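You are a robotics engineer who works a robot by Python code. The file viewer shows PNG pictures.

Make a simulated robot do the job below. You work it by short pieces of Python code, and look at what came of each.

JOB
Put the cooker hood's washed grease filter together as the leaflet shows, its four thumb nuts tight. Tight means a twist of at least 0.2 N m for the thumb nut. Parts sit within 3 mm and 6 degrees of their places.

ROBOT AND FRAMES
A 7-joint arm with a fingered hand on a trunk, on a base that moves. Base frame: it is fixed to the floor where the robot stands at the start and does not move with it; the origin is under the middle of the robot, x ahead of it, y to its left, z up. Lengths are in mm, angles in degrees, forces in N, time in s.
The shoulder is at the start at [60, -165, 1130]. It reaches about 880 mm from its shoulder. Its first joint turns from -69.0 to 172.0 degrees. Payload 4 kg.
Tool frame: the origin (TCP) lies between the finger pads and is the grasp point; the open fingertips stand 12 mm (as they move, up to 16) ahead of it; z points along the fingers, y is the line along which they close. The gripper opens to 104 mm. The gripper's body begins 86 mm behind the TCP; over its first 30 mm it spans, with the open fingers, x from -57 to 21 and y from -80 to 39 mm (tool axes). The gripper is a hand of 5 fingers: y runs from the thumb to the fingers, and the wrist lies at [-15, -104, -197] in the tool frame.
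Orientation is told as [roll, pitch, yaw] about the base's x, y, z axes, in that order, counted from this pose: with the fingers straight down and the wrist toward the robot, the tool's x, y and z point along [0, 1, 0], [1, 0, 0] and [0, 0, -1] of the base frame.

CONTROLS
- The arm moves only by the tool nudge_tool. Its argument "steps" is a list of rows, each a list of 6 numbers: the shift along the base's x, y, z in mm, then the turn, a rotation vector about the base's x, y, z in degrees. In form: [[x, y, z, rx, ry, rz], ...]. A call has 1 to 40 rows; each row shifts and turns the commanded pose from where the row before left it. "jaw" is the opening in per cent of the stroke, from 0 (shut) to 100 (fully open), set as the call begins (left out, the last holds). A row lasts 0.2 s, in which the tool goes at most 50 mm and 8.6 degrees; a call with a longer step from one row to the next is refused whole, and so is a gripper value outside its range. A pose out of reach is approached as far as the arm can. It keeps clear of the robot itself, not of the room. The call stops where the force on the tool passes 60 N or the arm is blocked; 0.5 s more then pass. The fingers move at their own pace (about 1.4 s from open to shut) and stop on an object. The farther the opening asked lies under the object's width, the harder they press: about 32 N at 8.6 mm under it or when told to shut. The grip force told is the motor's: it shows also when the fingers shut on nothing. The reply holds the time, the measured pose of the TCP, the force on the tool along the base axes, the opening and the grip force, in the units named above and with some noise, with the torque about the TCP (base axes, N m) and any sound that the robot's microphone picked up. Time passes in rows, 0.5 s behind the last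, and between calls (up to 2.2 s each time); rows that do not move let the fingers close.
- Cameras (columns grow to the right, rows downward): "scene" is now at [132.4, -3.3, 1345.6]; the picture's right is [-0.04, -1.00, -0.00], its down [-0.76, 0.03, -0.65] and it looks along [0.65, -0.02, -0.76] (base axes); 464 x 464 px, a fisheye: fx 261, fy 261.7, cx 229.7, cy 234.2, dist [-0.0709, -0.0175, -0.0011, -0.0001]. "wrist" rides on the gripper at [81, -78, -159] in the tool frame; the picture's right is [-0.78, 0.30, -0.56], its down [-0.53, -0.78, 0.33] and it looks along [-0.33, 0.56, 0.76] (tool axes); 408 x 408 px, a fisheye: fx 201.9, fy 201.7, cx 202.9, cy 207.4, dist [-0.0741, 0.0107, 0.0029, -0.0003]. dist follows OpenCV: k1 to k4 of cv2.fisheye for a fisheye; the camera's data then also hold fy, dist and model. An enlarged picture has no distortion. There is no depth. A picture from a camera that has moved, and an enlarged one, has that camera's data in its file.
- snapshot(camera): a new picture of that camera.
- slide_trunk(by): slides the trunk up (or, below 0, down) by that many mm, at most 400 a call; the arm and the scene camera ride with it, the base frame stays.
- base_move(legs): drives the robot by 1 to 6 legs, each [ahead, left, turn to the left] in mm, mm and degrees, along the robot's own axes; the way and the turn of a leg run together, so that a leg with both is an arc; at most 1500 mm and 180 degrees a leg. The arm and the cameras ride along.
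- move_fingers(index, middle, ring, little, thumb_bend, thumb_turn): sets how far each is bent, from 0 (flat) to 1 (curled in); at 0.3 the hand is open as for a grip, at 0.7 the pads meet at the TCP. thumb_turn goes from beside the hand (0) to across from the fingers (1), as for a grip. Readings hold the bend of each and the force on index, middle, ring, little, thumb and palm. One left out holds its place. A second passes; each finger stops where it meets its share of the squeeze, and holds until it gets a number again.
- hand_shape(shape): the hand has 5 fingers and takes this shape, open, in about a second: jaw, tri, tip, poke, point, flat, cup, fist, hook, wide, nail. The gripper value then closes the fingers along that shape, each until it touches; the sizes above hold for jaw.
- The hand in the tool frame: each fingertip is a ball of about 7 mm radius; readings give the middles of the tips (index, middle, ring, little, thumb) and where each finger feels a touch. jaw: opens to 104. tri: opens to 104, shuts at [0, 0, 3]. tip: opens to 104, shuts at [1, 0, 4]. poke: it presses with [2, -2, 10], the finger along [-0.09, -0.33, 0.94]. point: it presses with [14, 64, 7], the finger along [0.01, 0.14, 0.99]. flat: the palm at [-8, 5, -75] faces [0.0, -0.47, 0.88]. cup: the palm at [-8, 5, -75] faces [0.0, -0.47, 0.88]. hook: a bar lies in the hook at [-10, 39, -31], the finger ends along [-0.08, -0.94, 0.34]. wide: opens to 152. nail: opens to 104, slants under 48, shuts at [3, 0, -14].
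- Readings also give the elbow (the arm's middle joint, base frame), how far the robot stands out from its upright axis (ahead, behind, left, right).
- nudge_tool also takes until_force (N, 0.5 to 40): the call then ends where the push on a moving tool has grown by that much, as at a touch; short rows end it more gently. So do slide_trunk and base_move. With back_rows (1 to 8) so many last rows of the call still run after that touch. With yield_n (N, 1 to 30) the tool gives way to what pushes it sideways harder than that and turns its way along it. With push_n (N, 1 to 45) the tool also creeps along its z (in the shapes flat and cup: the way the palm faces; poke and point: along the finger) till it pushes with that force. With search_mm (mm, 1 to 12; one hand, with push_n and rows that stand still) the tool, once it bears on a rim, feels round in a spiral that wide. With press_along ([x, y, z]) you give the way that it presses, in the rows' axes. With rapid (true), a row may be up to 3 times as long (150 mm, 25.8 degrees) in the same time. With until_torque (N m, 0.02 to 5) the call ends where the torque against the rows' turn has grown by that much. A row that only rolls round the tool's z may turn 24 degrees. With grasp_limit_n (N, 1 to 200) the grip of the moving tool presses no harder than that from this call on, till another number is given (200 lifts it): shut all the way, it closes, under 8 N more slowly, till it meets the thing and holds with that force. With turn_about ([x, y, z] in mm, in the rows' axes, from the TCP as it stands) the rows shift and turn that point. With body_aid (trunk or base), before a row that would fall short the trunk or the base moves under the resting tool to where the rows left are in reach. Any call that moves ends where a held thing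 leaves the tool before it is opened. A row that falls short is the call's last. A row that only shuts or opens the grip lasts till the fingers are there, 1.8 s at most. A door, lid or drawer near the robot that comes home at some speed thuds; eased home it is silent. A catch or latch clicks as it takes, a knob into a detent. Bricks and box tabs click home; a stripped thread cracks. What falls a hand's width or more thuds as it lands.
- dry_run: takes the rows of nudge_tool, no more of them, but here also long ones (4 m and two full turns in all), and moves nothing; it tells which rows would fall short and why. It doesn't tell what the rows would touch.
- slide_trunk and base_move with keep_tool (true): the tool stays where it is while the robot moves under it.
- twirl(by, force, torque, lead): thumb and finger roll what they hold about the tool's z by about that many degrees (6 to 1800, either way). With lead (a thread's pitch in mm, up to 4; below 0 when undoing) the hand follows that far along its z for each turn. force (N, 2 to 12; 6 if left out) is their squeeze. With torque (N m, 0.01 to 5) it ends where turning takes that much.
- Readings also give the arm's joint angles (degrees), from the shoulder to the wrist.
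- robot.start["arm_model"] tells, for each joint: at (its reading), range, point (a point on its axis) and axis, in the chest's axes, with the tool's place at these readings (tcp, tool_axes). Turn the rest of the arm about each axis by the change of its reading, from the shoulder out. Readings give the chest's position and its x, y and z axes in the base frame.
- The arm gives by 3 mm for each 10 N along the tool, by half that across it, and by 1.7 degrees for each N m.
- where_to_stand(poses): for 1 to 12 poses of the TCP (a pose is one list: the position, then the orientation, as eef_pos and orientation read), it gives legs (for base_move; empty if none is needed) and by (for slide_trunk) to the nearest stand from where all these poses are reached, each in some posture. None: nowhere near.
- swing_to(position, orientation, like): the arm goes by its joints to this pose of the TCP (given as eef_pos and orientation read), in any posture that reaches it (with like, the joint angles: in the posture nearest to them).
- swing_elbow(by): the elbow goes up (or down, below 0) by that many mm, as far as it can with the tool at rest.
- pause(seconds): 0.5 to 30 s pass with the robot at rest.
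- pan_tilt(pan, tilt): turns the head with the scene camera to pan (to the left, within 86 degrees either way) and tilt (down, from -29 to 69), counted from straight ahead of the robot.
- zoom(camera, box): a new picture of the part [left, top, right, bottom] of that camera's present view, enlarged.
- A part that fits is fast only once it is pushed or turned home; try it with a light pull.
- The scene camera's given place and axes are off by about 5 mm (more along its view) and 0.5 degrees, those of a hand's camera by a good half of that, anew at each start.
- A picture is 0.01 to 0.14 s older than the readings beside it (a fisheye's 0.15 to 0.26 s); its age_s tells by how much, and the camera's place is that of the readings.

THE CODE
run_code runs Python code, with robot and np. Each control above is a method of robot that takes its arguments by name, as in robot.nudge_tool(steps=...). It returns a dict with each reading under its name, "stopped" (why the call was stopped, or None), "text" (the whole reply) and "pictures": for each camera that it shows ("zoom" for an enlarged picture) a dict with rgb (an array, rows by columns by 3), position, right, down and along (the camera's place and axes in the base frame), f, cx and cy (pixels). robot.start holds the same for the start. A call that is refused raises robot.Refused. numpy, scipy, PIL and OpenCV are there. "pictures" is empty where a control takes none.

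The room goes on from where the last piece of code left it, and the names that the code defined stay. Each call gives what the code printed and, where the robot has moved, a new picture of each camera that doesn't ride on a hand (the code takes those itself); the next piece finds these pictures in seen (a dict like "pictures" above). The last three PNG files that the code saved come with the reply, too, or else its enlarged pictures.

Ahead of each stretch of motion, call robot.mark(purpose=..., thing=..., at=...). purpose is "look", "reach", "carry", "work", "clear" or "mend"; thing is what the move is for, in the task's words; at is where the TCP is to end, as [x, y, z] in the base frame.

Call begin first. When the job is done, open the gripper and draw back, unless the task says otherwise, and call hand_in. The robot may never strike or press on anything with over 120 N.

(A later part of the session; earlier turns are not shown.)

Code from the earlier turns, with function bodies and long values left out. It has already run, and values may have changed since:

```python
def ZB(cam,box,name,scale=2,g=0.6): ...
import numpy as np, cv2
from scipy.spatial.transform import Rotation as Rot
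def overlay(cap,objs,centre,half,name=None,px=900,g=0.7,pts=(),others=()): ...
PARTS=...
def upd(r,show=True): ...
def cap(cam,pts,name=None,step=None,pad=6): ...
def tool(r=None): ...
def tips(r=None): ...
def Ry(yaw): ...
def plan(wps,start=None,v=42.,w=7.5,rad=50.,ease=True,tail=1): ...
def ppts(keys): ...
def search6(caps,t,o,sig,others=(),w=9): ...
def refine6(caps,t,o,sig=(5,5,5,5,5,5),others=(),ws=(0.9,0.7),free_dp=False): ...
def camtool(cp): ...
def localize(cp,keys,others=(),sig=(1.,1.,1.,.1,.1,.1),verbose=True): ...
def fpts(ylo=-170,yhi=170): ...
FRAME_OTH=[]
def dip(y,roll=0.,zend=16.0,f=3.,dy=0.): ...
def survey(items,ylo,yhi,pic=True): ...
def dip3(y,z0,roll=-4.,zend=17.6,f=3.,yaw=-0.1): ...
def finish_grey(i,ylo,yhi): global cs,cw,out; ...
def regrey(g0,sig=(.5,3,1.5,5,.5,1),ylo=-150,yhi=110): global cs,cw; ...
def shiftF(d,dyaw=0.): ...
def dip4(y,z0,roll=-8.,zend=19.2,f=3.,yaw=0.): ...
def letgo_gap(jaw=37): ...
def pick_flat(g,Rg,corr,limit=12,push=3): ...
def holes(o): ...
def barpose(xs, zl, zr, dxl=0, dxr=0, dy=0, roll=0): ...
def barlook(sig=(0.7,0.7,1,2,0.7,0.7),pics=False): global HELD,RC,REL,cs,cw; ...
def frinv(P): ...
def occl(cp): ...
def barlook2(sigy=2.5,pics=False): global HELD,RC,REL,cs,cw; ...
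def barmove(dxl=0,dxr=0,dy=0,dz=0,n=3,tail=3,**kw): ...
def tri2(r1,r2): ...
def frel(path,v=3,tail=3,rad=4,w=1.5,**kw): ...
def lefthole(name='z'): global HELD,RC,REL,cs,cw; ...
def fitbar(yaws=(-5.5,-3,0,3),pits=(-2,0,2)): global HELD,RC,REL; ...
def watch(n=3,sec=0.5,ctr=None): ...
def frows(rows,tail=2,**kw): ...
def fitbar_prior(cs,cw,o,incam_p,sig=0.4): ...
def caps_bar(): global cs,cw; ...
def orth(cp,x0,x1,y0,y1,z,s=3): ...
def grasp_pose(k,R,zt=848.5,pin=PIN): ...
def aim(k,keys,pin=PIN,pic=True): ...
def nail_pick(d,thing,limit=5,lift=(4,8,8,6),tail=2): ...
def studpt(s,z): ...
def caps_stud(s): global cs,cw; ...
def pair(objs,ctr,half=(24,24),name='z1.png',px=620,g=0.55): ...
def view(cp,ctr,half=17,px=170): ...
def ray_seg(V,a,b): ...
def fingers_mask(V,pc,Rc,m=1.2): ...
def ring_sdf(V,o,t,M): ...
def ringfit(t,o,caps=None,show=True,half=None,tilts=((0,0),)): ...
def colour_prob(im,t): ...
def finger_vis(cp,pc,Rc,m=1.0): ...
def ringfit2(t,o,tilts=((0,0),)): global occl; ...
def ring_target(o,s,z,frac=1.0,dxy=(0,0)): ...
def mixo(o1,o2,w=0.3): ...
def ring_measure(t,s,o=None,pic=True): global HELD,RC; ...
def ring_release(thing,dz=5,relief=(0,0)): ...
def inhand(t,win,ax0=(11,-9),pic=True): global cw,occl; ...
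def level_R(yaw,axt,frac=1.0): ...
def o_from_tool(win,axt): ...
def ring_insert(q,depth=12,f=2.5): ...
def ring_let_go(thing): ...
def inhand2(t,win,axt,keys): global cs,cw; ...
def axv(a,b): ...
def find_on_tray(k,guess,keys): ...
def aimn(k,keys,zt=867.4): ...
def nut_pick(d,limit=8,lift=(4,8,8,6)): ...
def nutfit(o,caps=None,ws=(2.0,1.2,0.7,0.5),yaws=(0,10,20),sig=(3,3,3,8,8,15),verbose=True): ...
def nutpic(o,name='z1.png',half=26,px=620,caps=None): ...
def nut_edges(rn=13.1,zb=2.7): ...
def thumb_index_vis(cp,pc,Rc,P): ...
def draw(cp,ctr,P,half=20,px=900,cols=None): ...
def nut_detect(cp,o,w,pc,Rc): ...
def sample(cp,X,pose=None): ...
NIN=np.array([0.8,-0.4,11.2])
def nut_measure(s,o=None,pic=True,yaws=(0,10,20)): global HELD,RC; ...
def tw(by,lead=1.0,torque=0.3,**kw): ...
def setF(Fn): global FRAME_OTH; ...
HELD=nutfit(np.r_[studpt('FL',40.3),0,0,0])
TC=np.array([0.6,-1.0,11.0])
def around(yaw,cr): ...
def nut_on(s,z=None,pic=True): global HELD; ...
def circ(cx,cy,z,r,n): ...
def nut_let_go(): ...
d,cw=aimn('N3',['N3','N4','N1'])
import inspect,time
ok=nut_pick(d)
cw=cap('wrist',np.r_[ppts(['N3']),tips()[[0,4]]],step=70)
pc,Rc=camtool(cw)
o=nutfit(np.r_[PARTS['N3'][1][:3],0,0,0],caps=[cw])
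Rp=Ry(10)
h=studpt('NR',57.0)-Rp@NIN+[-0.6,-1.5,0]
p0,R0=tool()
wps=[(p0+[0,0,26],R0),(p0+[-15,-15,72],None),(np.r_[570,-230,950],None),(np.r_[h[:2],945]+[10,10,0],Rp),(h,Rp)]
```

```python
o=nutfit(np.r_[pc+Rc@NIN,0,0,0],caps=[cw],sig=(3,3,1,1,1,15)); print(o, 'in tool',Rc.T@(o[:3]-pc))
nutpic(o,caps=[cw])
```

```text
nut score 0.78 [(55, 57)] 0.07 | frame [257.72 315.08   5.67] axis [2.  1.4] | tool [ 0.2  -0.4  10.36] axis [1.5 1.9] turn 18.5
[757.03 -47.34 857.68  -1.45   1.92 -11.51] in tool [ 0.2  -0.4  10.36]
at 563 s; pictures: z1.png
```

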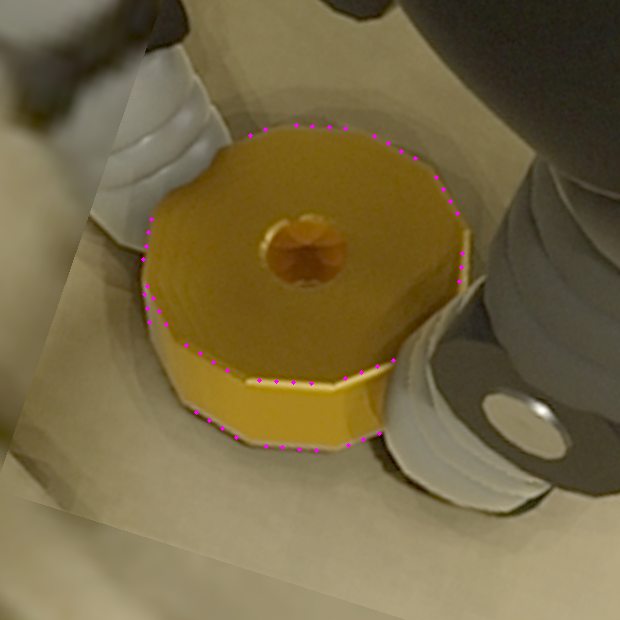

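```python
NINc=np.array([0.5,-0.4,10.8])
Rp=Ry(10); h=studpt('NR',57.0)-Rp@NINc+[-0.6,-1.5,0]
p0,R0=tool()
wps=[(p0+[0,0,40],R0),(p0+[-30,-30,80],None),(np.r_[560,-250,950],None),(np.r_[h[:2],950]+[6,6,0],Rp),(h,Rp)]
rows=plan(wps,v=40,rad=40,tail=3); print(len(rows)); print(np.round(np.array(rows)[:,:],1))
r=robot.dry_run(steps=rows); print(r['text'])
```

```text
21
[[ -0.6  -0.6  19.8   0.    0.    0. ]
 [-11.3 -11.3  35.6  -0.   -0.    0.5]
 [-23.4 -23.6  20.6  -0.   -0.    0.9]
 [-27.4 -28.1   4.5  -0.   -0.    0.9]
 [-27.7 -28.4   0.4  -0.   -0.    0.9]
 [-27.7 -28.4   0.4  -0.   -0.    0.9]
 [-27.7 -28.4   0.4  -0.   -0.    0.9]
 [-27.7 -28.4   0.4  -0.   -0.    0.9]
 [-28.3 -27.8   0.3  -0.   -0.    0.9]
 [-29.1 -26.9   0.1  -0.   -0.    0.9]
 [-29.5 -26.5   0.   -0.   -0.    0.9]
 [-29.5 -26.5   0.   -0.   -0.    0.9]
 [-29.5 -26.5   0.   -0.   -0.    0.9]
 [-29.5 -26.5   0.   -0.   -0.    0.9]
 [-29.5 -26.5   0.   -0.   -0.    0.9]
 [-29.3 -26.4  -2.8  -0.   -0.    0.9]
 [-15.8 -14.6 -16.2  -0.   -0.    0.2]
 [ -2.6  -2.6 -11.3   0.    0.    0. ]
 [  0.    0.    0.    0.    0.    0. ]
 [  0.    0.    0.    0.    0.    0. ]
 [  0.    0.    0.    0.    0.    0. ]]
every row is in reach
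fingertips at the last pose, as now bent (base frame): [[348.0, -453.0, 916.0], [330.0, -465.0, 974.0], [327.0, -482.0, 982.0], [329.0, -492.0, 988.0], [312.0, -460.0, 917.0]]
at 563 s; pictures: scene
```

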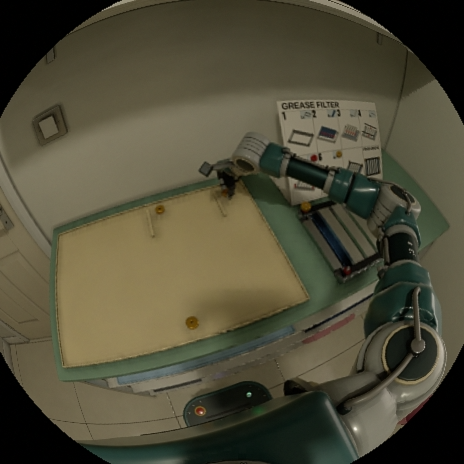

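```python
def nut_carry(s,yaw,via,NINc,v=40,lift=(4,8,12),dry=False):
    Rp=Ry(yaw); h=studpt(s,57.0)-Rp@NINc+[-0.6,-1.5,0]
    p0,R0=tool(); p1=p0+[0,0,sum(lift)]
    wps=[(p1+[0,0,25],R0)]+[(np.array(x,float),None) for x in via]+[(np.r_[h[:2],950],Rp),(h,Rp)]
    rows=[[0,0,z,0,0,0] for z in lift]+plan(wps,start=(p1,R0),v=v,rad=35,tail=3)
    if dry: print(np.round(rows,1)); print(robot.dry_run(steps=rows)['text']); return
    robot.mark(purpose='carry',thing='thumb nut',at=np.round(h,1).tolist())
    r=upd(robot.nudge_tool(steps=rows)); print(r['fingertips'][0],r['fingertips'][4],r.get('touch'))
    return r
nut_carry('NR',10,[(725,-80,948),(560,-250,950)],NINc,dry=True)
```

```text
[[  0.    0.    4.    0.    0.    0. ]
 [  0.    0.    8.    0.    0.    0. ]
 [  0.    0.   12.    0.    0.    0. ]
 [ -2.2  -2.1  18.9   0.    0.    0. ]
 [-19.6 -19.2  26.3  -0.   -0.    0.8]
 [-26.  -26.2  10.7  -0.   -0.    0.9]
 [-27.  -27.7   1.   -0.   -0.    0.9]
 [-27.  -27.8   0.3  -0.   -0.    0.9]
 [-27.  -27.8   0.3  -0.   -0.    0.9]
 [-27.  -27.8   0.3  -0.   -0.    0.9]
 [-27.  -27.7   0.3  -0.   -0.    0.9]
 [-27.8 -26.9   0.2  -0.   -0.    0.9]
 [-28.7 -26.    0.   -0.   -0.    0.9]
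 [-28.8 -25.9   0.   -0.   -0.    0.9]
 [-28.8 -25.9   0.   -0.   -0.    0.9]
 [-28.8 -25.9   0.   -0.   -0.    0.9]
 [-28.8 -25.9   0.   -0.   -0.    0.9]
 [-28.8 -25.9   0.   -0.   -0.    0.9]
 [-28.7 -25.8  -1.6  -0.   -0.    0.9]
 [-14.1 -12.7 -17.1  -0.   -0.    0.3]
 [ -0.4  -0.4 -11.6   0.    0.    0. ]
 [  0.    0.    0.    0.    0.    0. ]
 [  0.    0.    0.    0.    0.    0. ]
 [  0.    0.    0.    0.    0.    0. ]]
every row is in reach
fingertips at the last pose, as now bent (base frame): [[347.0, -453.0, 916.0], [329.0, -465.0, 974.0], [327.0, -481.0, 982.0], [329.0, -492.0, 988.0], [312.0, -460.0, 917.0]]
at 563 s; pictures: scene
```

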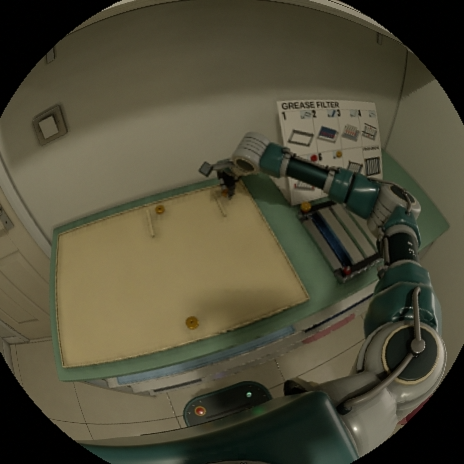

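```python
def nut_carry(s,yaw,via,NINc,v=40,lift=(4,8,12),dry=False,off=(-0.6,-1.5,0)):
    Rp=Ry(yaw); h=studpt(s,57.0)-Rp@NINc+np.array(off)
    p0,R0=tool(); p1=p0+[0,0,sum(lift)]
    wps=[(p1+[0,0,25],R0)]+[(np.array(x,float),None) for x in via]+[(np.r_[h[:2],950],Rp),(h+[0,0,7],Rp)]
    rows=[[0,0,z,0,0,0] for z in lift]+plan(wps,start=(p1,R0),v=v,rad=30,tail=0)+[[0,0,-5,0,0,0],[0,0,-2,0,0,0]]+[[0]*6]*3
    if dry: print(np.round(rows,1)); print(robot.dry_run(steps=rows)['text']); return
    robot.mark(purpose='carry',thing='thumb nut',at=np.round(h,1).tolist())
    r=upd(robot.nudge_tool(steps=rows)); print(r['fingertips'][0],r['fingertips'][4],r.get('touch'))
    return r
r=nut_carry('NR',10,[(725,-80,948),(560,-250,950)],NINc)
q=nut_measure('NR')
```

```text
t 568.0 stop: None | pos [330.3, -455.1, 918.9] [-0.4, 0.1, 9.7] F [0.3, 0.4, -0.8] T [0.03, 0.02, 0.0] gap 20.0 7.7 ff [6.8, 0.0, 0.0, 0.1, 6.7, 0.1] q [ 75. 110. -92.  68. 138. -62. -74.]
    {'mean force': [-0.26, 0.01, -0.41], 'touch': [[1.4, 13.1, 3.9], None, None, None, [-0.8, -13.9, 2.1]], "joints allow a turn about the tool's z of": [50.0, -70.0]}
[0.2, 16.4, 4.2] [1.3, -19.2, 2.7] [[1.4, 13.1, 3.9], None, None, None, [-0.8, -13.9, 2.1]]
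loc wrist shift [1.71 0.46 0.92] rot [-0.06 -0.03  0.07] n 103 / 121 med 0.08
loc scene shift [ 0.33  0.16 -0.92] rot [-0.03  0.06 -0.02] n 359 / 391 med 0.1
nut score 0.76 [(49, 51), (51, 56)] 0.06 | frame [-103.64 -150.85   56.23] axis [1.2 1.1] | tool [ 0.01  0.2  11.93] axis [0.3 1.3] turn 1.4
off stud (dx,dy) and z [-1.29 -1.11 56.23]
at 568 s; pictures: scene, z1.png
```

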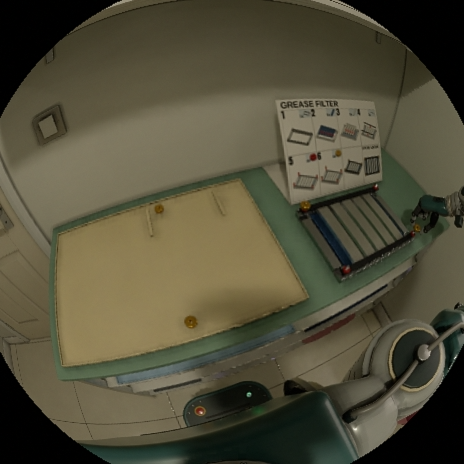

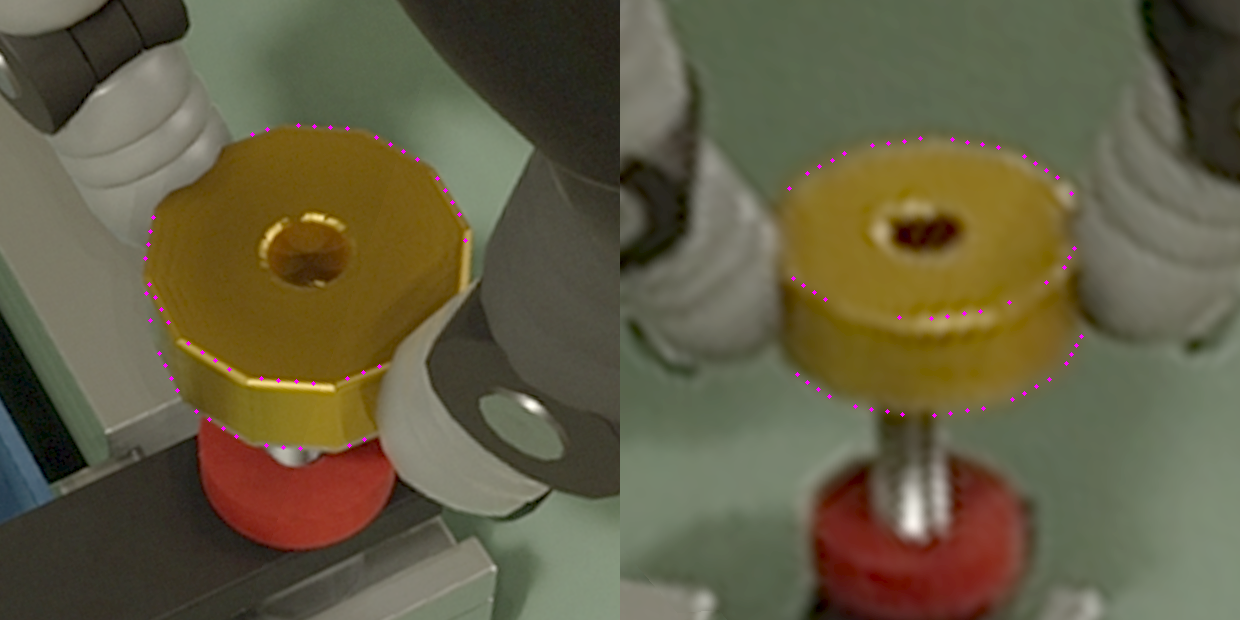

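```python
robot.mark(purpose='carry',thing='thumb nut',at=np.round(tool()[0]+[1.4,0.9,-12],1).tolist())
r=frows([(-q[0],-q[1],-0.3),(0,0,-1)]+[(0,0,-1.2)]*11,tail=0,until_force=2.5)
print(r['fingertips'][0],r['fingertips'][4],r.get('touch'))
q=nut_measure('NR','prev')
```

```text
t 571.1 stop: stopped in row 13: the force on the tool changed by as much as was asked; the commanded pose now lies on the row's line, as far along as the tool got | pos [331.1, -455.9, 907.1] [-0.4, 0.1, 9.6] F [0.5, -0.5, -1.1] T [0.0, -0.01, 0.01] gap 21.2 7.7 ff [7.8, 0.1, 0.0, 0.0, 6.9, 0.1] q [ 75. 110. -95.  68. 139. -60. -76.]
    {'touch': [[2.0, 12.5, 4.6], None, None, None, [-1.1, -14.3, 3.0]], "joints allow a turn about the tool's z of": [50.0, -70.0], 'stopped in row 13': "the force on the tool changed by as much as was asked; the commanded pose now lies on the row's line, as far along as the tool got"}
[1.3, 17.3, 4.6] [0.8, -19.5, 2.5] [[2.0, 12.5, 4.6], None, None, None, [-1.1, -14.3, 3.0]]
loc wrist shift [1.76 1.84 0.97] rot [-0.03  0.02  0.07] n 106 / 121 med 0.12
loc scene shift [ 0.09  0.24 -0.53] rot [-0.02  0.04 -0.  ] n 347 / 391 med 0.1
nut score 0.72 [(54, 54), (55, 59)] 0.08 | frame [-102.43 -149.8    44.47] axis [0.7 1.5] | tool [-0.14  0.29 11.74] axis [0.8 0.9] turn 3.9
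off stud (dx,dy) and z [-0.08 -0.06 44.47]
at 571 s; pictures: scene, z1.png
```

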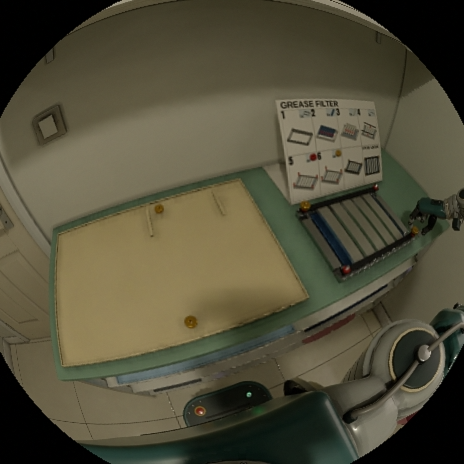

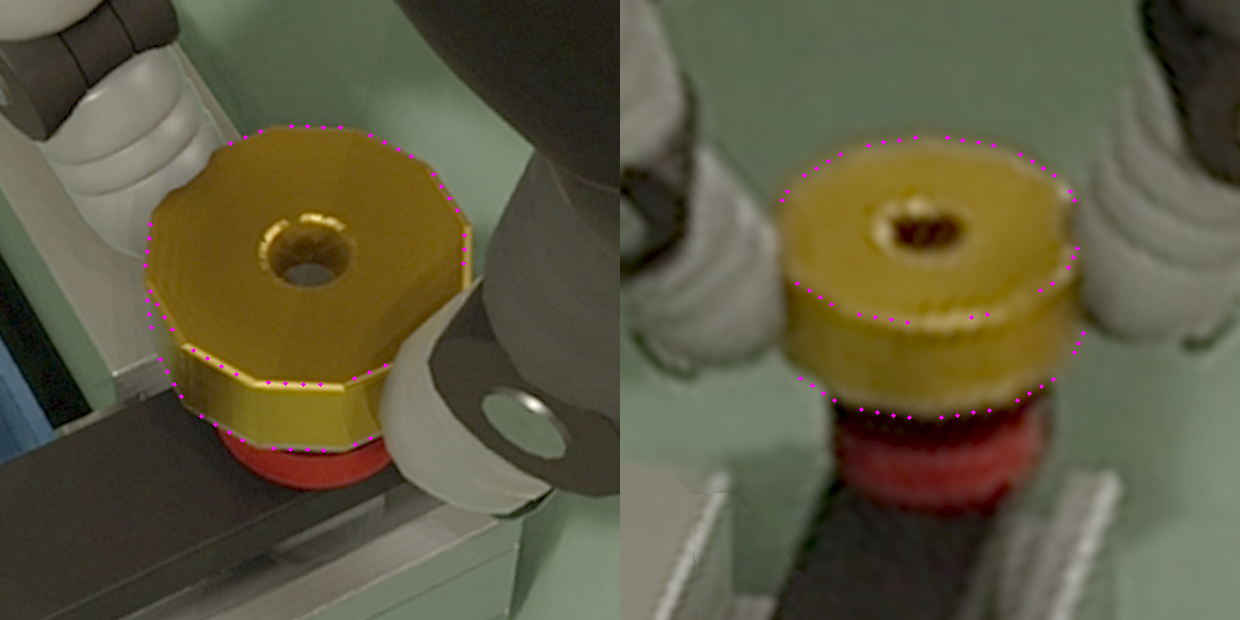

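```python
def tw(by,lead=1.15,**kw):
    r=robot.twirl(by=by,lead=lead,**kw); upd(r)
    print([l for l in r['text'].split('\n') if l.split(':')[0] not in('t','eef_pos','orientation','contact_force','ft_torque','finger_gap','finger_force','shape','bend','finger forces','fingertips','joint angles','elbow','trunk travel left (down, up)','robot x, y, heading','stands out','chest position','chest axes','head pan, tilt')])
    return r
robot.mark(purpose='work',thing='thumb nut',at=np.round(tool()[0]+[0,0,-3.5],1).tolist())
r=tw(1080,1.15)
d=nut_on('NR',41.0)
```

```text
t 622.7 stop: None | pos [331.9, -456.0, 904.2] [-0.4, 0.1, 9.6] F [-0.3, 0.1, 0.4] T [0.02, -0.03, 0.0] gap 27.3 0.1 ff [0.0, 0.1, 0.1, 0.0, 0.0, 0.1] q [ 75. 110. -95.  67. 139. -60. -76.]
    {'fingers rolled': 1080.0, 'strokes': 26}
['fingers rolled: 1080.0', 'strokes: 26']
loc wrist shift [-0.09  1.93  0.87] rot [-0.03  0.01  0.06] n 114 / 132 med 0.09
loc scene shift [ 0.33  0.21 -0.76] rot [-0.04  0.06 -0.02] n 345 / 390 med 0.1
nut score 0.72 [(66, 67), (64, 74)] 0.07 | frame [-102.41 -149.93   40.93] axis [-0.1  2.3] | tool [-0.6   0.09 11.79] axis [1.8 0.4] turn 0.4
hand to go [ 1.28 -1.   -0.78]
at 623 s; pictures: scene, z1.png
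```

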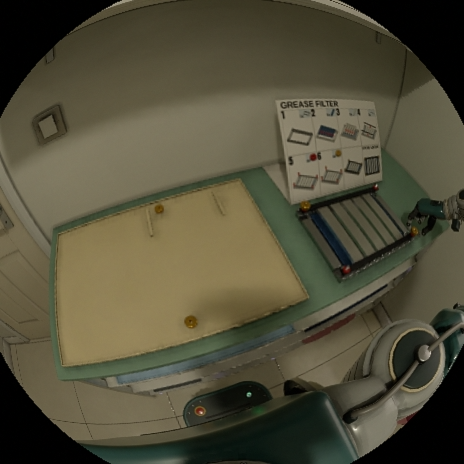

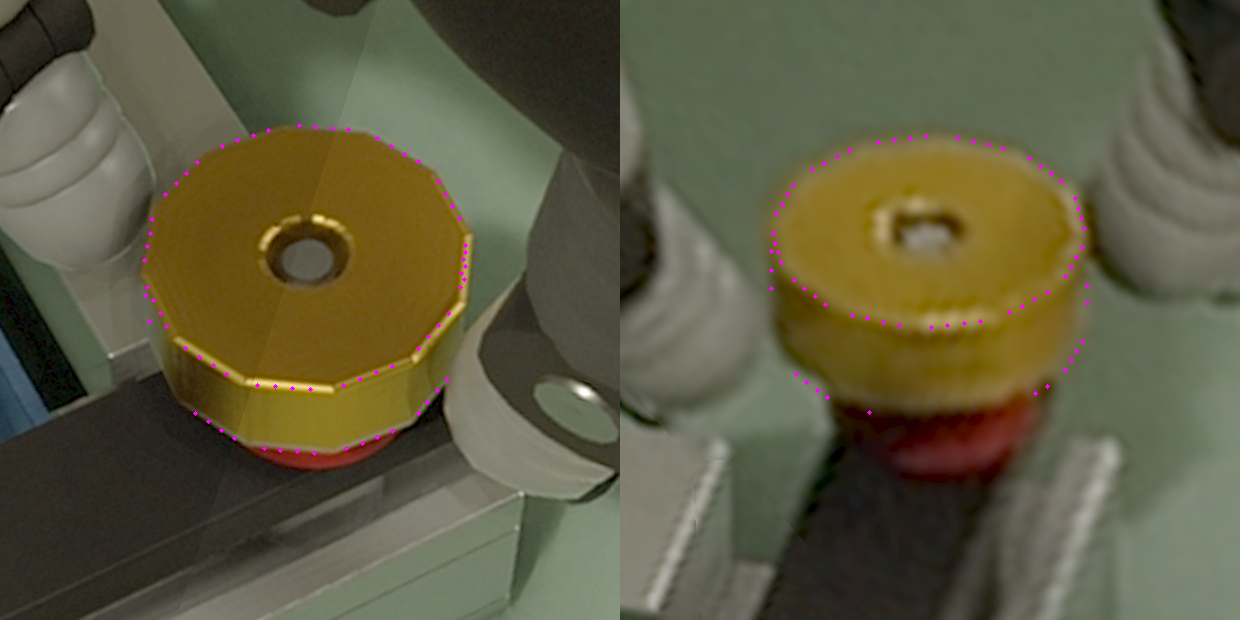

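```python
robot.mark(purpose='work',thing='thumb nut',at=np.round(tool()[0]+[0,0,-1.2],1).tolist())
r=tw(540,1.2)
d=nut_on('NR',40.0)
```

```text
t 687.9 stop: None | pos [321.1, -455.4, 903.5] [-1.7, 0.0, 13.6] F [1.7, -0.9, 0.6] T [-0.03, -0.01, -0.03] gap 31.8 0.1 ff [2.1, 0.1, 0.0, 0.0, 0.0, 0.0] q [ 82. 110. -98.  66. 136. -64. -80.]
    {'mean force': [0.71, 0.15, 0.0], 'touch': [[1.7, 19.8, 4.0], None, None, None, None], 'fingers rolled': 540.0, 'strokes': 14}
['mean force: [0.71, 0.15, 0.0]', 'touch: [[1.7, 19.8, 4.0], -, -, -, -]', 'fingers rolled: 540.0', 'strokes: 14']
loc wrist shift [ 2.96 -2.98  0.71] rot [-0.01  0.02 -0.09] n 80 / 108 med 0.25
loc scene shift [-1.02 -1.46  0.33] rot [-0.11  0.11 -0.13] n 220 / 391 med 0.27
nut score 0.52 [(70, 71), (25, 71)] 0.06 | frame [-105.16 -148.4    41.76] axis [0.5 2.4] | tool [ 6.33  7.04 11.25] axis [0.3 1.3] turn 26.9
hand to go [ 6.46  7.47 -0.43]
at 688 s; pictures: scene, z1.png
```

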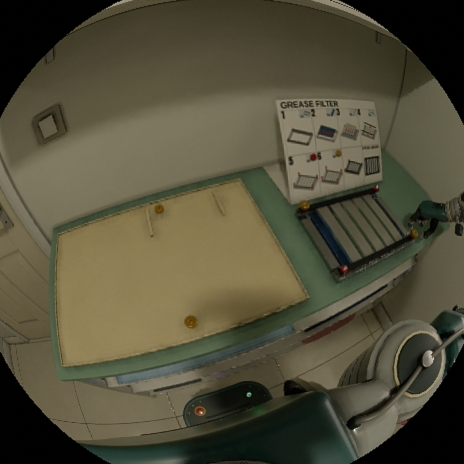

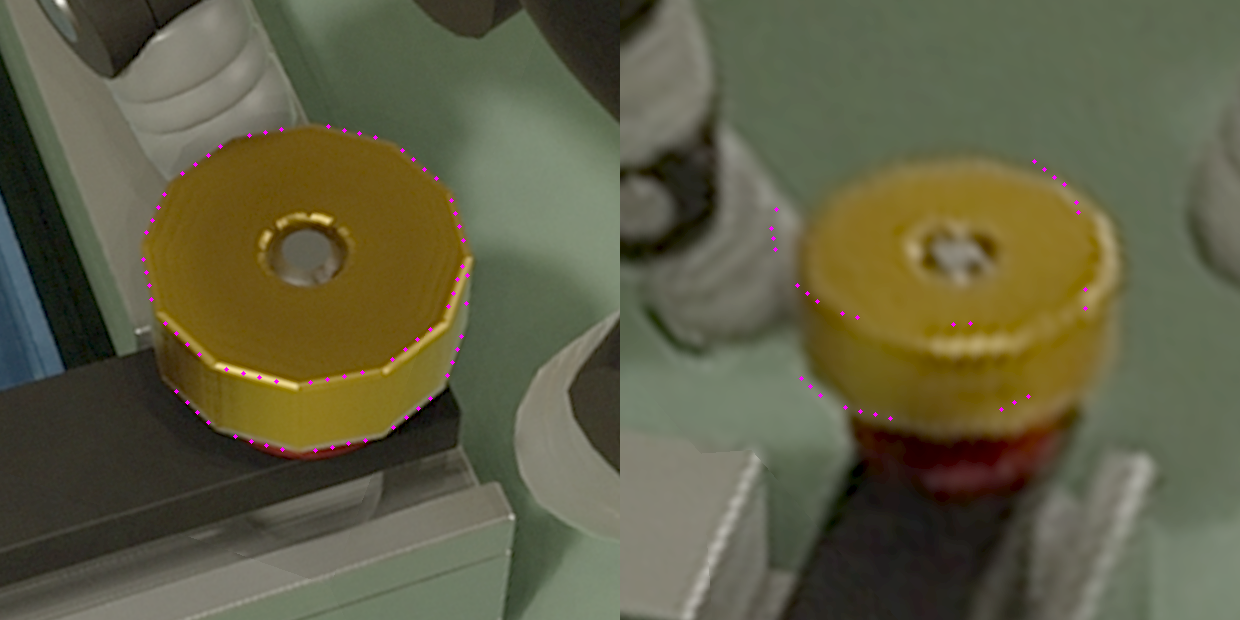

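```python
print(r['text'])
ZB('scene',[270,150,450,310],'z1.png',5,0.7)
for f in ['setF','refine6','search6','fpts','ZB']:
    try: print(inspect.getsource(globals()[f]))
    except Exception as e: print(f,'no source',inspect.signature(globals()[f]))
```

```text
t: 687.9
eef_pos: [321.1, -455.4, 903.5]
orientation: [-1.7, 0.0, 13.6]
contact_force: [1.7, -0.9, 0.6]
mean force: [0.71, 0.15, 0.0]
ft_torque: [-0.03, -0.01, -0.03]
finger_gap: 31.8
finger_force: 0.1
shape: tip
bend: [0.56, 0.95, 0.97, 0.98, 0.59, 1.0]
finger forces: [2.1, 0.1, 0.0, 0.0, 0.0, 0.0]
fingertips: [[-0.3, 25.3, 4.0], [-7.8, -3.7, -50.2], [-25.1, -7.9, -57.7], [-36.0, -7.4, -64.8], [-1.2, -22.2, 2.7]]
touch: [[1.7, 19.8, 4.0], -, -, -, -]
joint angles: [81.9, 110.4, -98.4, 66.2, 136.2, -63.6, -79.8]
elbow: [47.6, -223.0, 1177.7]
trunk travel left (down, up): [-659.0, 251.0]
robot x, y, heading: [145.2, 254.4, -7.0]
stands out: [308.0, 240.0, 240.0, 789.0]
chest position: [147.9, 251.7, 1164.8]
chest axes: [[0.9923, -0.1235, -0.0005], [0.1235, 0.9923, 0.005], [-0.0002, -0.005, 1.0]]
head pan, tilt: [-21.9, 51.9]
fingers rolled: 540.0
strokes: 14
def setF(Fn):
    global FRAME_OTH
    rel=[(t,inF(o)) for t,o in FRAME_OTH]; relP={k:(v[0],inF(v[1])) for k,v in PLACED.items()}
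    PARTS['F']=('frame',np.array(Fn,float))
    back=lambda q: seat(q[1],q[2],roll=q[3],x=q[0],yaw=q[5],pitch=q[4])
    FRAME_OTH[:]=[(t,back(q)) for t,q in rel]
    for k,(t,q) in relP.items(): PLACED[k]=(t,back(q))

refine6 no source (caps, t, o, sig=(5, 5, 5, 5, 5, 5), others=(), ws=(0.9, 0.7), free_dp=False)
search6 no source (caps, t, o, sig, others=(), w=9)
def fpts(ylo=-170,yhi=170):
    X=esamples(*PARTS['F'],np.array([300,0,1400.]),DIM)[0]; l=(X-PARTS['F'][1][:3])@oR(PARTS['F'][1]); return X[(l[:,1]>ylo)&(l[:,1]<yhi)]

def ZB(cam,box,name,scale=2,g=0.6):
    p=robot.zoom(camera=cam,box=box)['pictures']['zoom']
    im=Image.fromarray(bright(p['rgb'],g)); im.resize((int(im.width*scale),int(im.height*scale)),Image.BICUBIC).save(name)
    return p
at 688 s; pictures: none, as the robot has not moved
```

```python
ZB('scene',[280,160,440,300],'z1.png',2.2,0.7)
Fold=PARTS['F'][1].copy()
cs=cap('scene',np.r_[fpts(-170,170),ppts(['N1']),ppts(['N4'])],step=55)
localize(cs,['N1','N4'])
o=search6([cs],'frame',Fold,(8,8,.3,.1,.1,3),others=FRAME_OTH); print(o)
```

```text
loc scene shift [-0.14  0.07 -0.15] rot [-0.01  0.    0.02] n 96 / 96 med 0.15
(array([ 454.77, -316.48,  852.29,   -0.02,   -0.07,   -9.85]), np.float64(0.6799431209034079))
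at 688 s; pictures: z1.png
```

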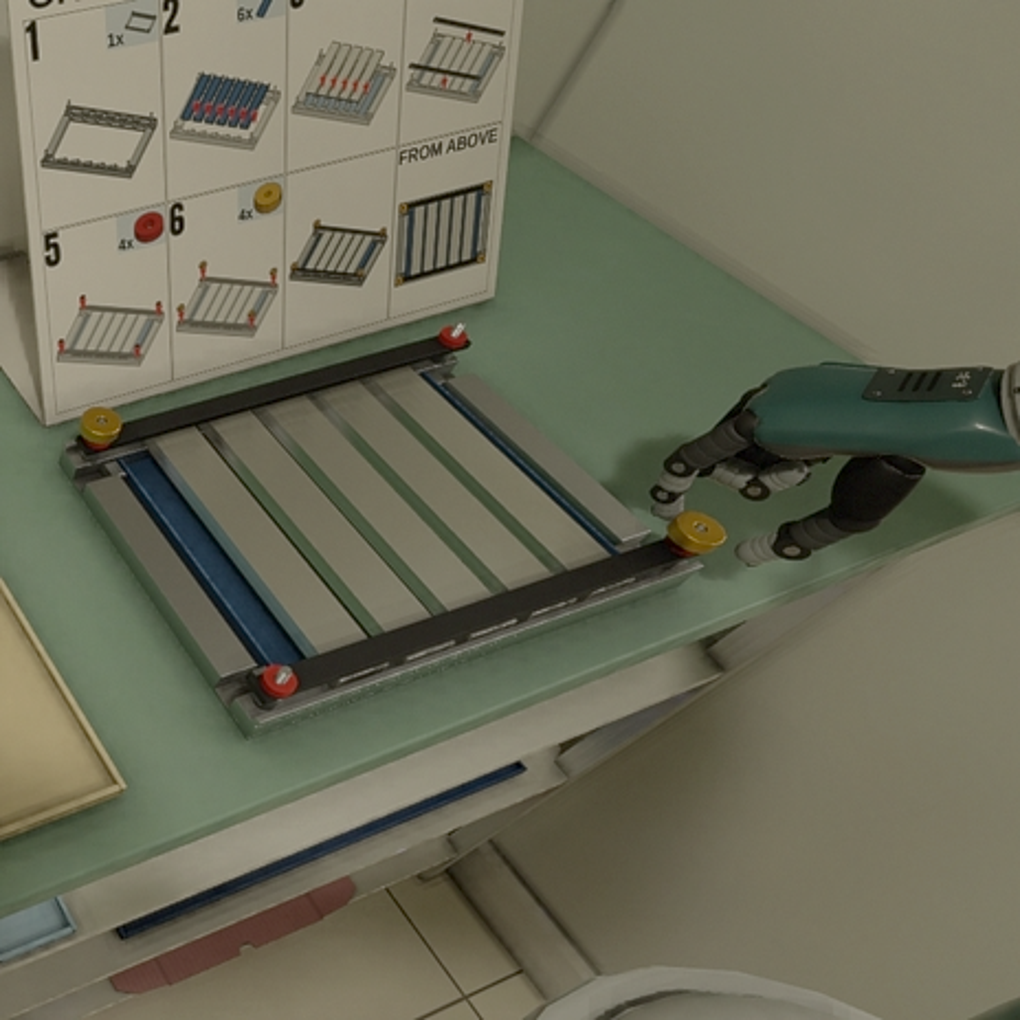

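```python
o1=o[0].copy()
o2=refine6([cs],'frame',o1,sig=(3,3,.3,.05,.05,2),others=FRAME_OTH); print(o2)
Fn=np.array(o2[0] if isinstance(o2,tuple) else o2); Fn[2]=852; Fn[3:5]=0
setF(Fn)
d=nut_on('NR',40.0)
print(PARTS['F'][1], tool()[0], studpt('NR',40))
```

```text
(array([ 454.82, -316.65,  852.23,    0.03,   -0.05,   -9.87]), array([0.08, 0.16, 0.18, 0.03, 0.04, 0.02]), [(348, 415, 0.11)])
loc wrist shift [1.59 2.12 0.1 ] rot [-0.06 -0.06  0.13] n 99 / 113 med 0.06
loc scene shift [ 0.64  0.35 -0.75] rot [-0.04  0.07  0.  ] n 344 / 391 med 0.09
nut score 0.71 [(67, 67), (59, 68)] 0.07 | frame [-102.54 -149.54   40.26] axis [0.6 0.1] | tool [ 6.36  7.57 11.91] axis [-1.7  0.6] turn 26.8
hand to go [ 6.98  7.58 -1.07]
[ 454.82 -316.65  852.      0.      0.     -9.87] [ 321.1 -455.4  903.5] [ 328.31 -446.63  892.  ]
at 688 s; pictures: z1.png
```

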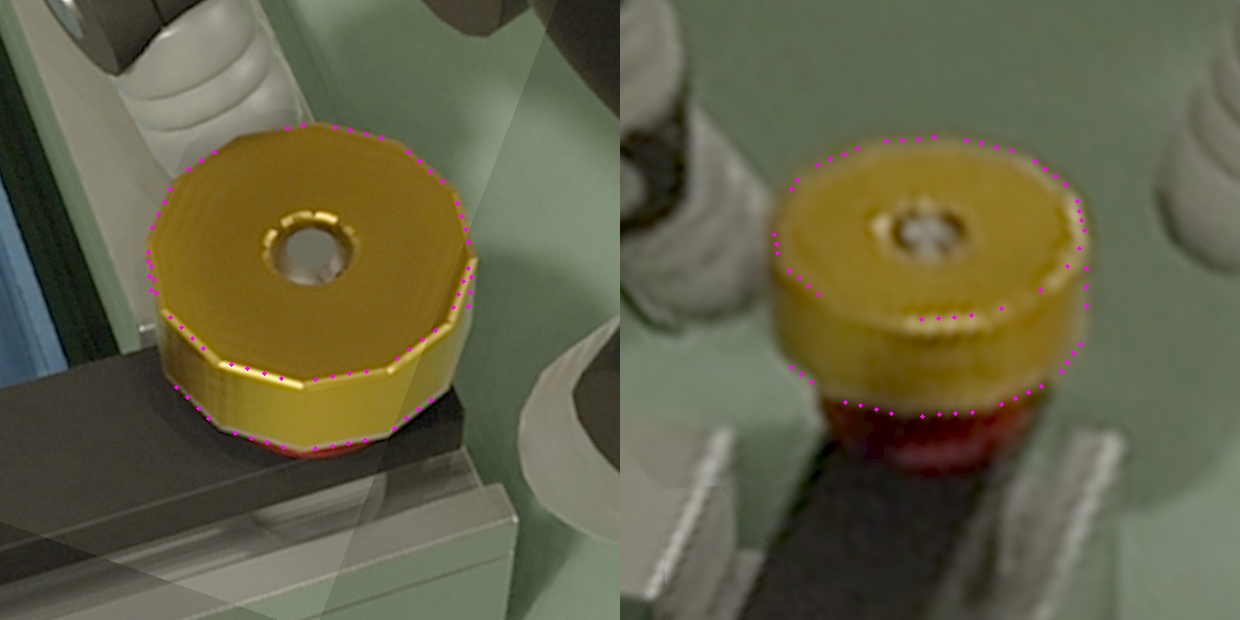

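```python
print(TC)
def recentre_rows(yaw,n=5,pre=0.0):
    pc,Rc=camtool(cw); p,R=tool(); Rn=Ry(yaw)
    # wanted TCP in the readings' terms
    g=HELD[:3]-Rn@TC+(p-pc)
    rv=Rot.from_matrix(Rn@R.T).as_rotvec(degrees=True); dp=g-p
    wt=np.array([.45,.35,.2]+[0]*(n-3)); wr=np.ones(n); wr[0]=.5; wr/=wr.sum()
    return [np.r_[dp*a,rv*b].tolist() for a,b in zip(wt,wr)],g
rows,g=recentre_rows(41.8); print(np.round(rows,1),g)
print(robot.dry_run(steps=rows+[[0,0,0,0,0,-7.5]]*10)['text'])
```

```text
[ 0.6 -1.  11. ]
[[ 3.2  3.5 -0.5  0.2  0.1  3.1]
 [ 2.5  2.8 -0.4  0.3  0.2  6.3]
 [ 1.4  1.6 -0.2  0.3  0.2  6.3]
 [ 0.   0.  -0.   0.3  0.2  6.3]
 [ 0.   0.  -0.   0.3  0.2  6.3]] [ 328.17 -447.54  902.42]
every row is in reach
fingertips at the last pose, as now bent (base frame): [[349.0, -462.0, 898.0], [320.0, -453.0, 952.0], [308.0, -466.0, 960.0], [301.0, -474.0, 966.0], [309.0, -437.0, 899.0]]
at 688 s; pictures: scene
```

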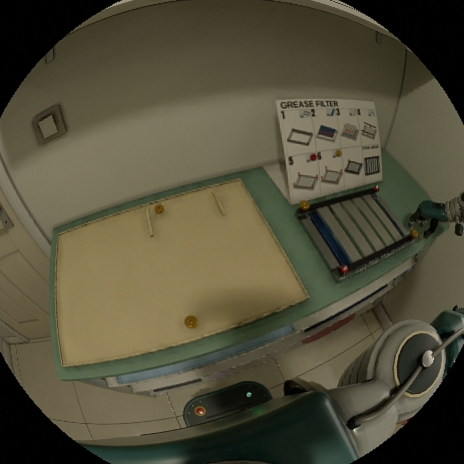

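```python
p=robot.zoom(camera='scene',box=[280,160,440,300])['pictures']['zoom']
H,W=p['rgb'].shape[:2]; sc=W/1020
def hit(u,v,z):
    dd=np.array(p['along'])+np.array(p['right'])*(u*sc-p['cx'])/p['f']+np.array(p['down'])*(v*sc-p['cy'])/p['f']; c=np.array(p['position'])
    return c+dd*(z-c[2])/dd[2]
for u,v in[(520,137),(700,257),(865,360),(1015,500),(720,635),(400,750)]: print((u,v),hit(u,v,852))
```

```text
(520, 137) [ 718.88 -855.14  852.  ]
(700, 257) [ 513.68 -820.22  852.  ]
(865, 360) [ 370.32 -803.7   852.  ]
(1015, 500) [ 239.89 -740.82  852.  ]
(720, 635) [ 274.03 -452.44  852.  ]
(400, 750) [ 317.65 -213.21  852.  ]
at 688 s; pictures: 2893_zoom.png
```

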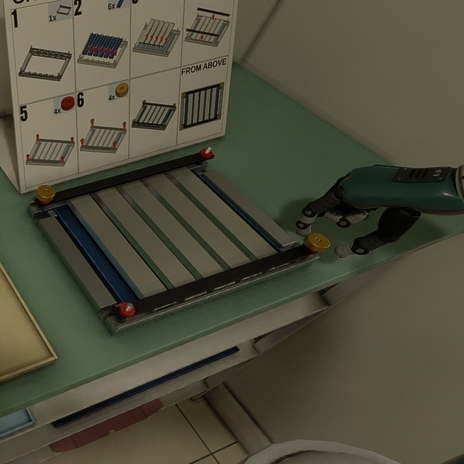

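```python
robot.mark(purpose='mend',thing='thumb nut',at=np.round(g,1).tolist())
r=upd(robot.nudge_tool(steps=rows+[[0]*6]*3,jaw=35)); print(r['fingertips'][0],r['fingertips'][4],r.get('touch'))
d=nut_on('NR',40.0)
```

```text
t 689.6 stop: None | pos [327.2, -449.2, 901.6] [0.6, -0.1, 41.6] F [0.5, 0.2, -0.2] T [0.01, 0.02, -0.03] gap 36.8 0.1 ff [0.0, 0.0, 0.1, 0.0, 0.0, 0.0] q [  84.   99. -100.   48.  138.  -87. -105.]
    {'mean force': [-0.05, 0.21, -0.07], "joints allow a turn about the tool's z of": [80.0, -40.0]}
[0.6, 26.7, 3.3] [-0.7, -26.3, 2.5] None
loc wrist shift [1.6  2.23 1.42] rot [ 0.03 -0.03 -0.03] n 83 / 110 med 0.04
loc scene shift [ 0.62  0.64 -0.09] rot [-0.04  0.07  0.03] n 339 / 382 med 0.12
nut score 0.71 [(67, 70), (68, 74)] 0.08 | frame [-102.54 -149.36   40.41] axis [ 0.8 -0.7] | tool [ 0.24 -0.24 12.49] axis [-0.6  0. ] turn 28.1
hand to go [ 0.8   0.24 -1.49]
at 690 s; pictures: scene, z1.png
```

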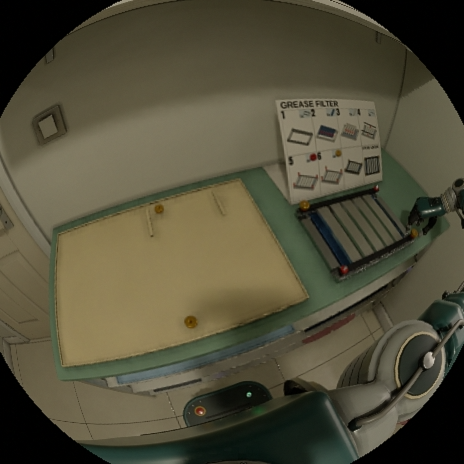

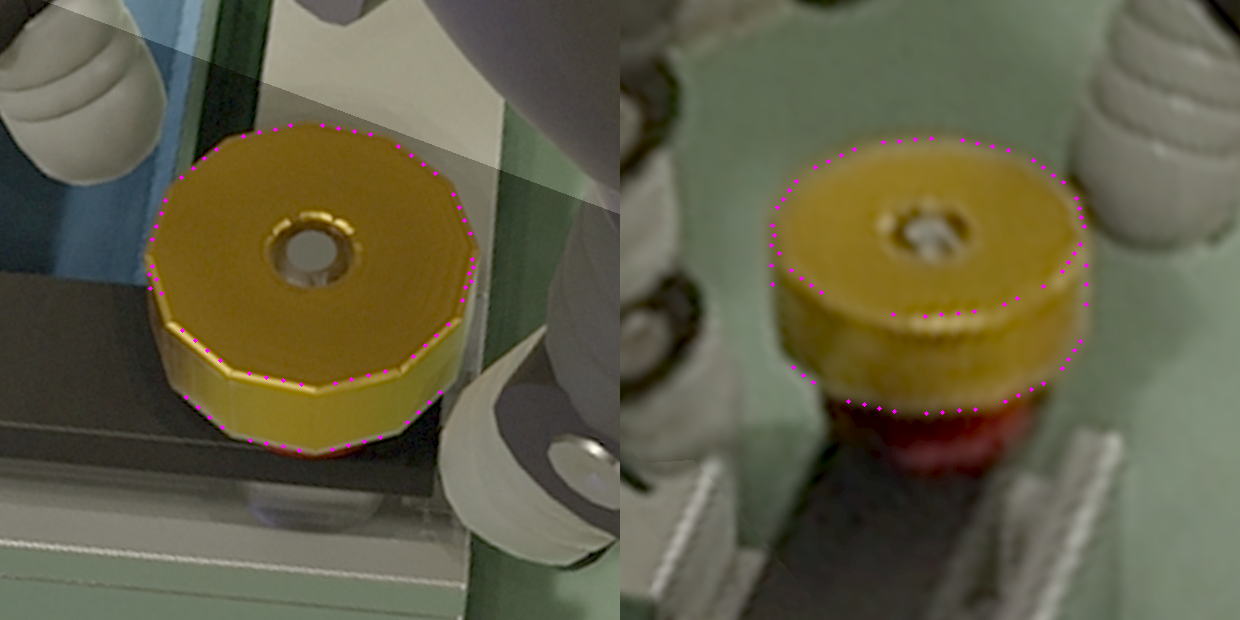

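```python
def nut_grip(d,lim=24):
    robot.mark(purpose='work',thing='thumb nut',at=np.round(tool()[0]+d,1).tolist())
    r=upd(robot.nudge_tool(steps=[np.r_[d,0,0,0].tolist(),[0]*6,[0]*6,[0]*6],jaw=0,grasp_limit_n=lim)); print(r['fingertips'][0],r['fingertips'][4],r.get('touch')); return r
def nut_stroke(n,deg=3,tq=0.28,tail=0,ab=(0.7,-0.9,0)):
    R=tool()[1]
    r=upd(robot.nudge_tool(steps=[[0,0,-deg*1.25/360,0,0,-deg]]*n+[[0]*6]*tail,turn_about=(R@np.array(ab)).tolist(),until_torque=tq)); print(r['fingertips'][0],r['fingertips'][4],r.get('touch')); return r
r=nut_grip(np.array([0.8,0.24,-0.9]))
```

```text
t 690.9 stop: None | pos [328.0, -448.4, 900.8] [0.4, 0.0, 41.6] F [1.1, -2.5, 0.3] T [-0.04, 0.01, -0.06] gap 20.1 21.3 ff [21.3, 0.0, 0.0, 0.1, 21.4, 0.0] q [  84.   98. -100.   48.  138.  -87. -105.]
    {'mean force': [0.31, 0.04, 0.15], 'touch': [[1.2, 11.8, 3.8], None, None, None, [1.5, -15.3, 2.7]], "joints allow a turn about the tool's z of": [80.0, -40.0]}
[0.3, 14.6, 3.7] [0.2, -20.2, 3.3] [[1.2, 11.8, 3.8], None, None, None, [1.5, -15.3, 2.7]]
at 691 s; pictures: scene
```

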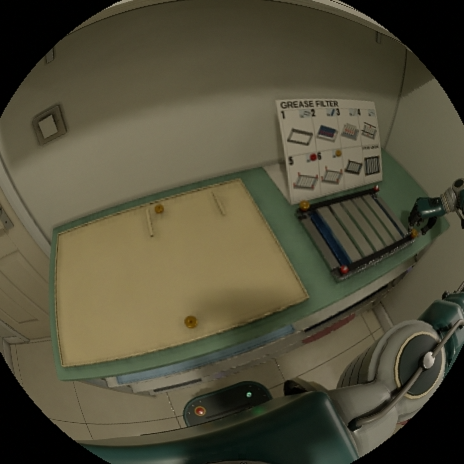

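```python
r=nut_stroke(25,3,0.28,ab=(0.7,-1.3,0))
d=nut_on('NR',40.0)
```

```text
t 694.6 stop: stopped in row 13: the held thing left the tool; the commanded pose is now the measured one | pos [327.5, -448.5, 903.5] [0.3, -0.1, 8.8] F [-0.1, -1.5, -0.2] T [0.01, 0.0, 0.0] gap 3.6 24.3 ff [0.0, 0.0, 0.1, 0.1, 0.0, 0.1] q [ 80. 111. -98.  69. 136. -60. -74.]
    {"joints allow a turn about the tool's z of": [50.0, -90.0], 'stopped in row 13': 'the held thing left the tool; the commanded pose is now the measured one'}
[1.6, 6.3, 2.5] [-3.1, -0.8, 1.3] None
loc wrist shift [-0.99 -0.53 -1.39] rot [-0.01 -0.01 -0.06] n 56 / 106 med 0.24
loc scene shift [0.51 0.02 0.29] rot [ 0.01 -0.03 -0.01] n 143 / 384 med 0.31
nut score 0.21 [(16, 44), (14, 47)] 0.09 | frame [-102.39 -149.8    38.69] axis [-3.9 -3.8] | tool [ 3.52  1.83 10.96] axis [-1.9 -5. ] turn 26.5
hand to go [2.34 3.33 0.05]
at 695 s; pictures: scene, z1.png
```

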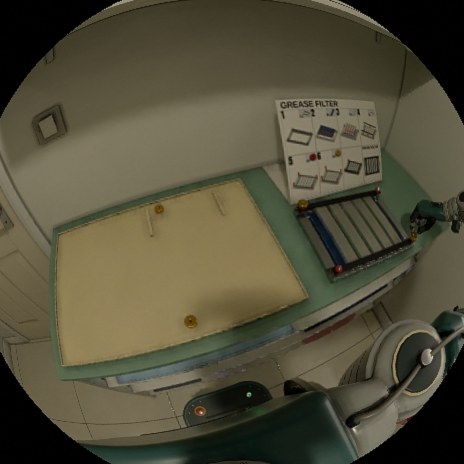

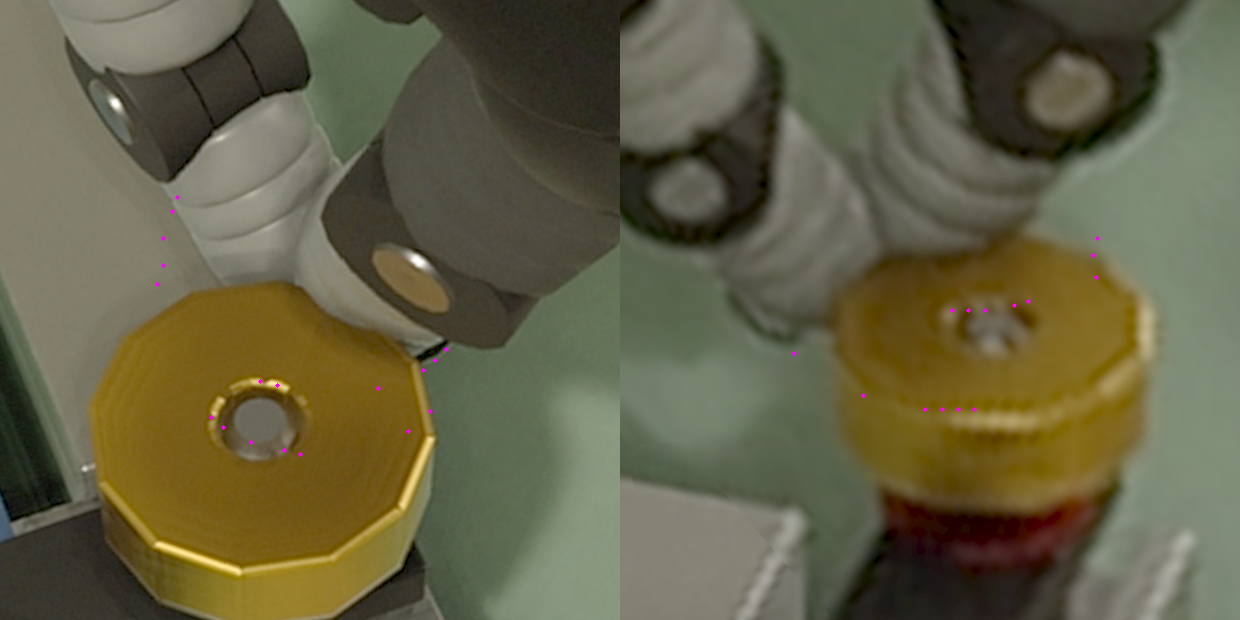

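```python
def refitF(keys=('N1','N4'),sig=(12,12,.3,.1,.1,4),w=14):
    global cs
    cs=cap('scene',np.r_[fpts(-170,170),fpts(-170,170)+[0,15,0],fpts(-170,170)+[0,-15,0],*[ppts([k]) for k in keys]],step=55)
    if keys: localize(cs,list(keys))
    o=search6([cs],'frame',PARTS['F'][1].copy(),sig,others=FRAME_OTH,w=w); print(o)
    o2=refine6([cs],'frame',o[0].copy(),sig=(3,3,.3,.05,.05,2),others=FRAME_OTH); print(o2)
    Fn=np.array(o2[0]); Fn[2]=852; Fn[3:5]=0
    return Fn
Fn=refitF(); print(Fn, PARTS['F'][1])
ZB('scene',[280,160,440,300],'z2.png',2.2,0.7)
```

```text
loc scene shift [-0.65  0.27  0.08] rot [-0.   -0.    0.03] n 95 / 96 med 0.16
(array([ 452.41, -308.19,  852.1 ,    0.01,    0.03,  -12.84]), np.float64(0.6339649193307659))
(array([ 452.96, -308.76,  851.87,    0.04,    0.02,  -12.88]), array([0.09, 0.15, 0.18, 0.03, 0.03, 0.02]), [(350, 439, 0.1)])
[ 452.96 -308.76  852.      0.      0.    -12.88] [ 454.82 -316.65  852.      0.      0.     -9.87]
at 695 s; pictures: z2.png
```

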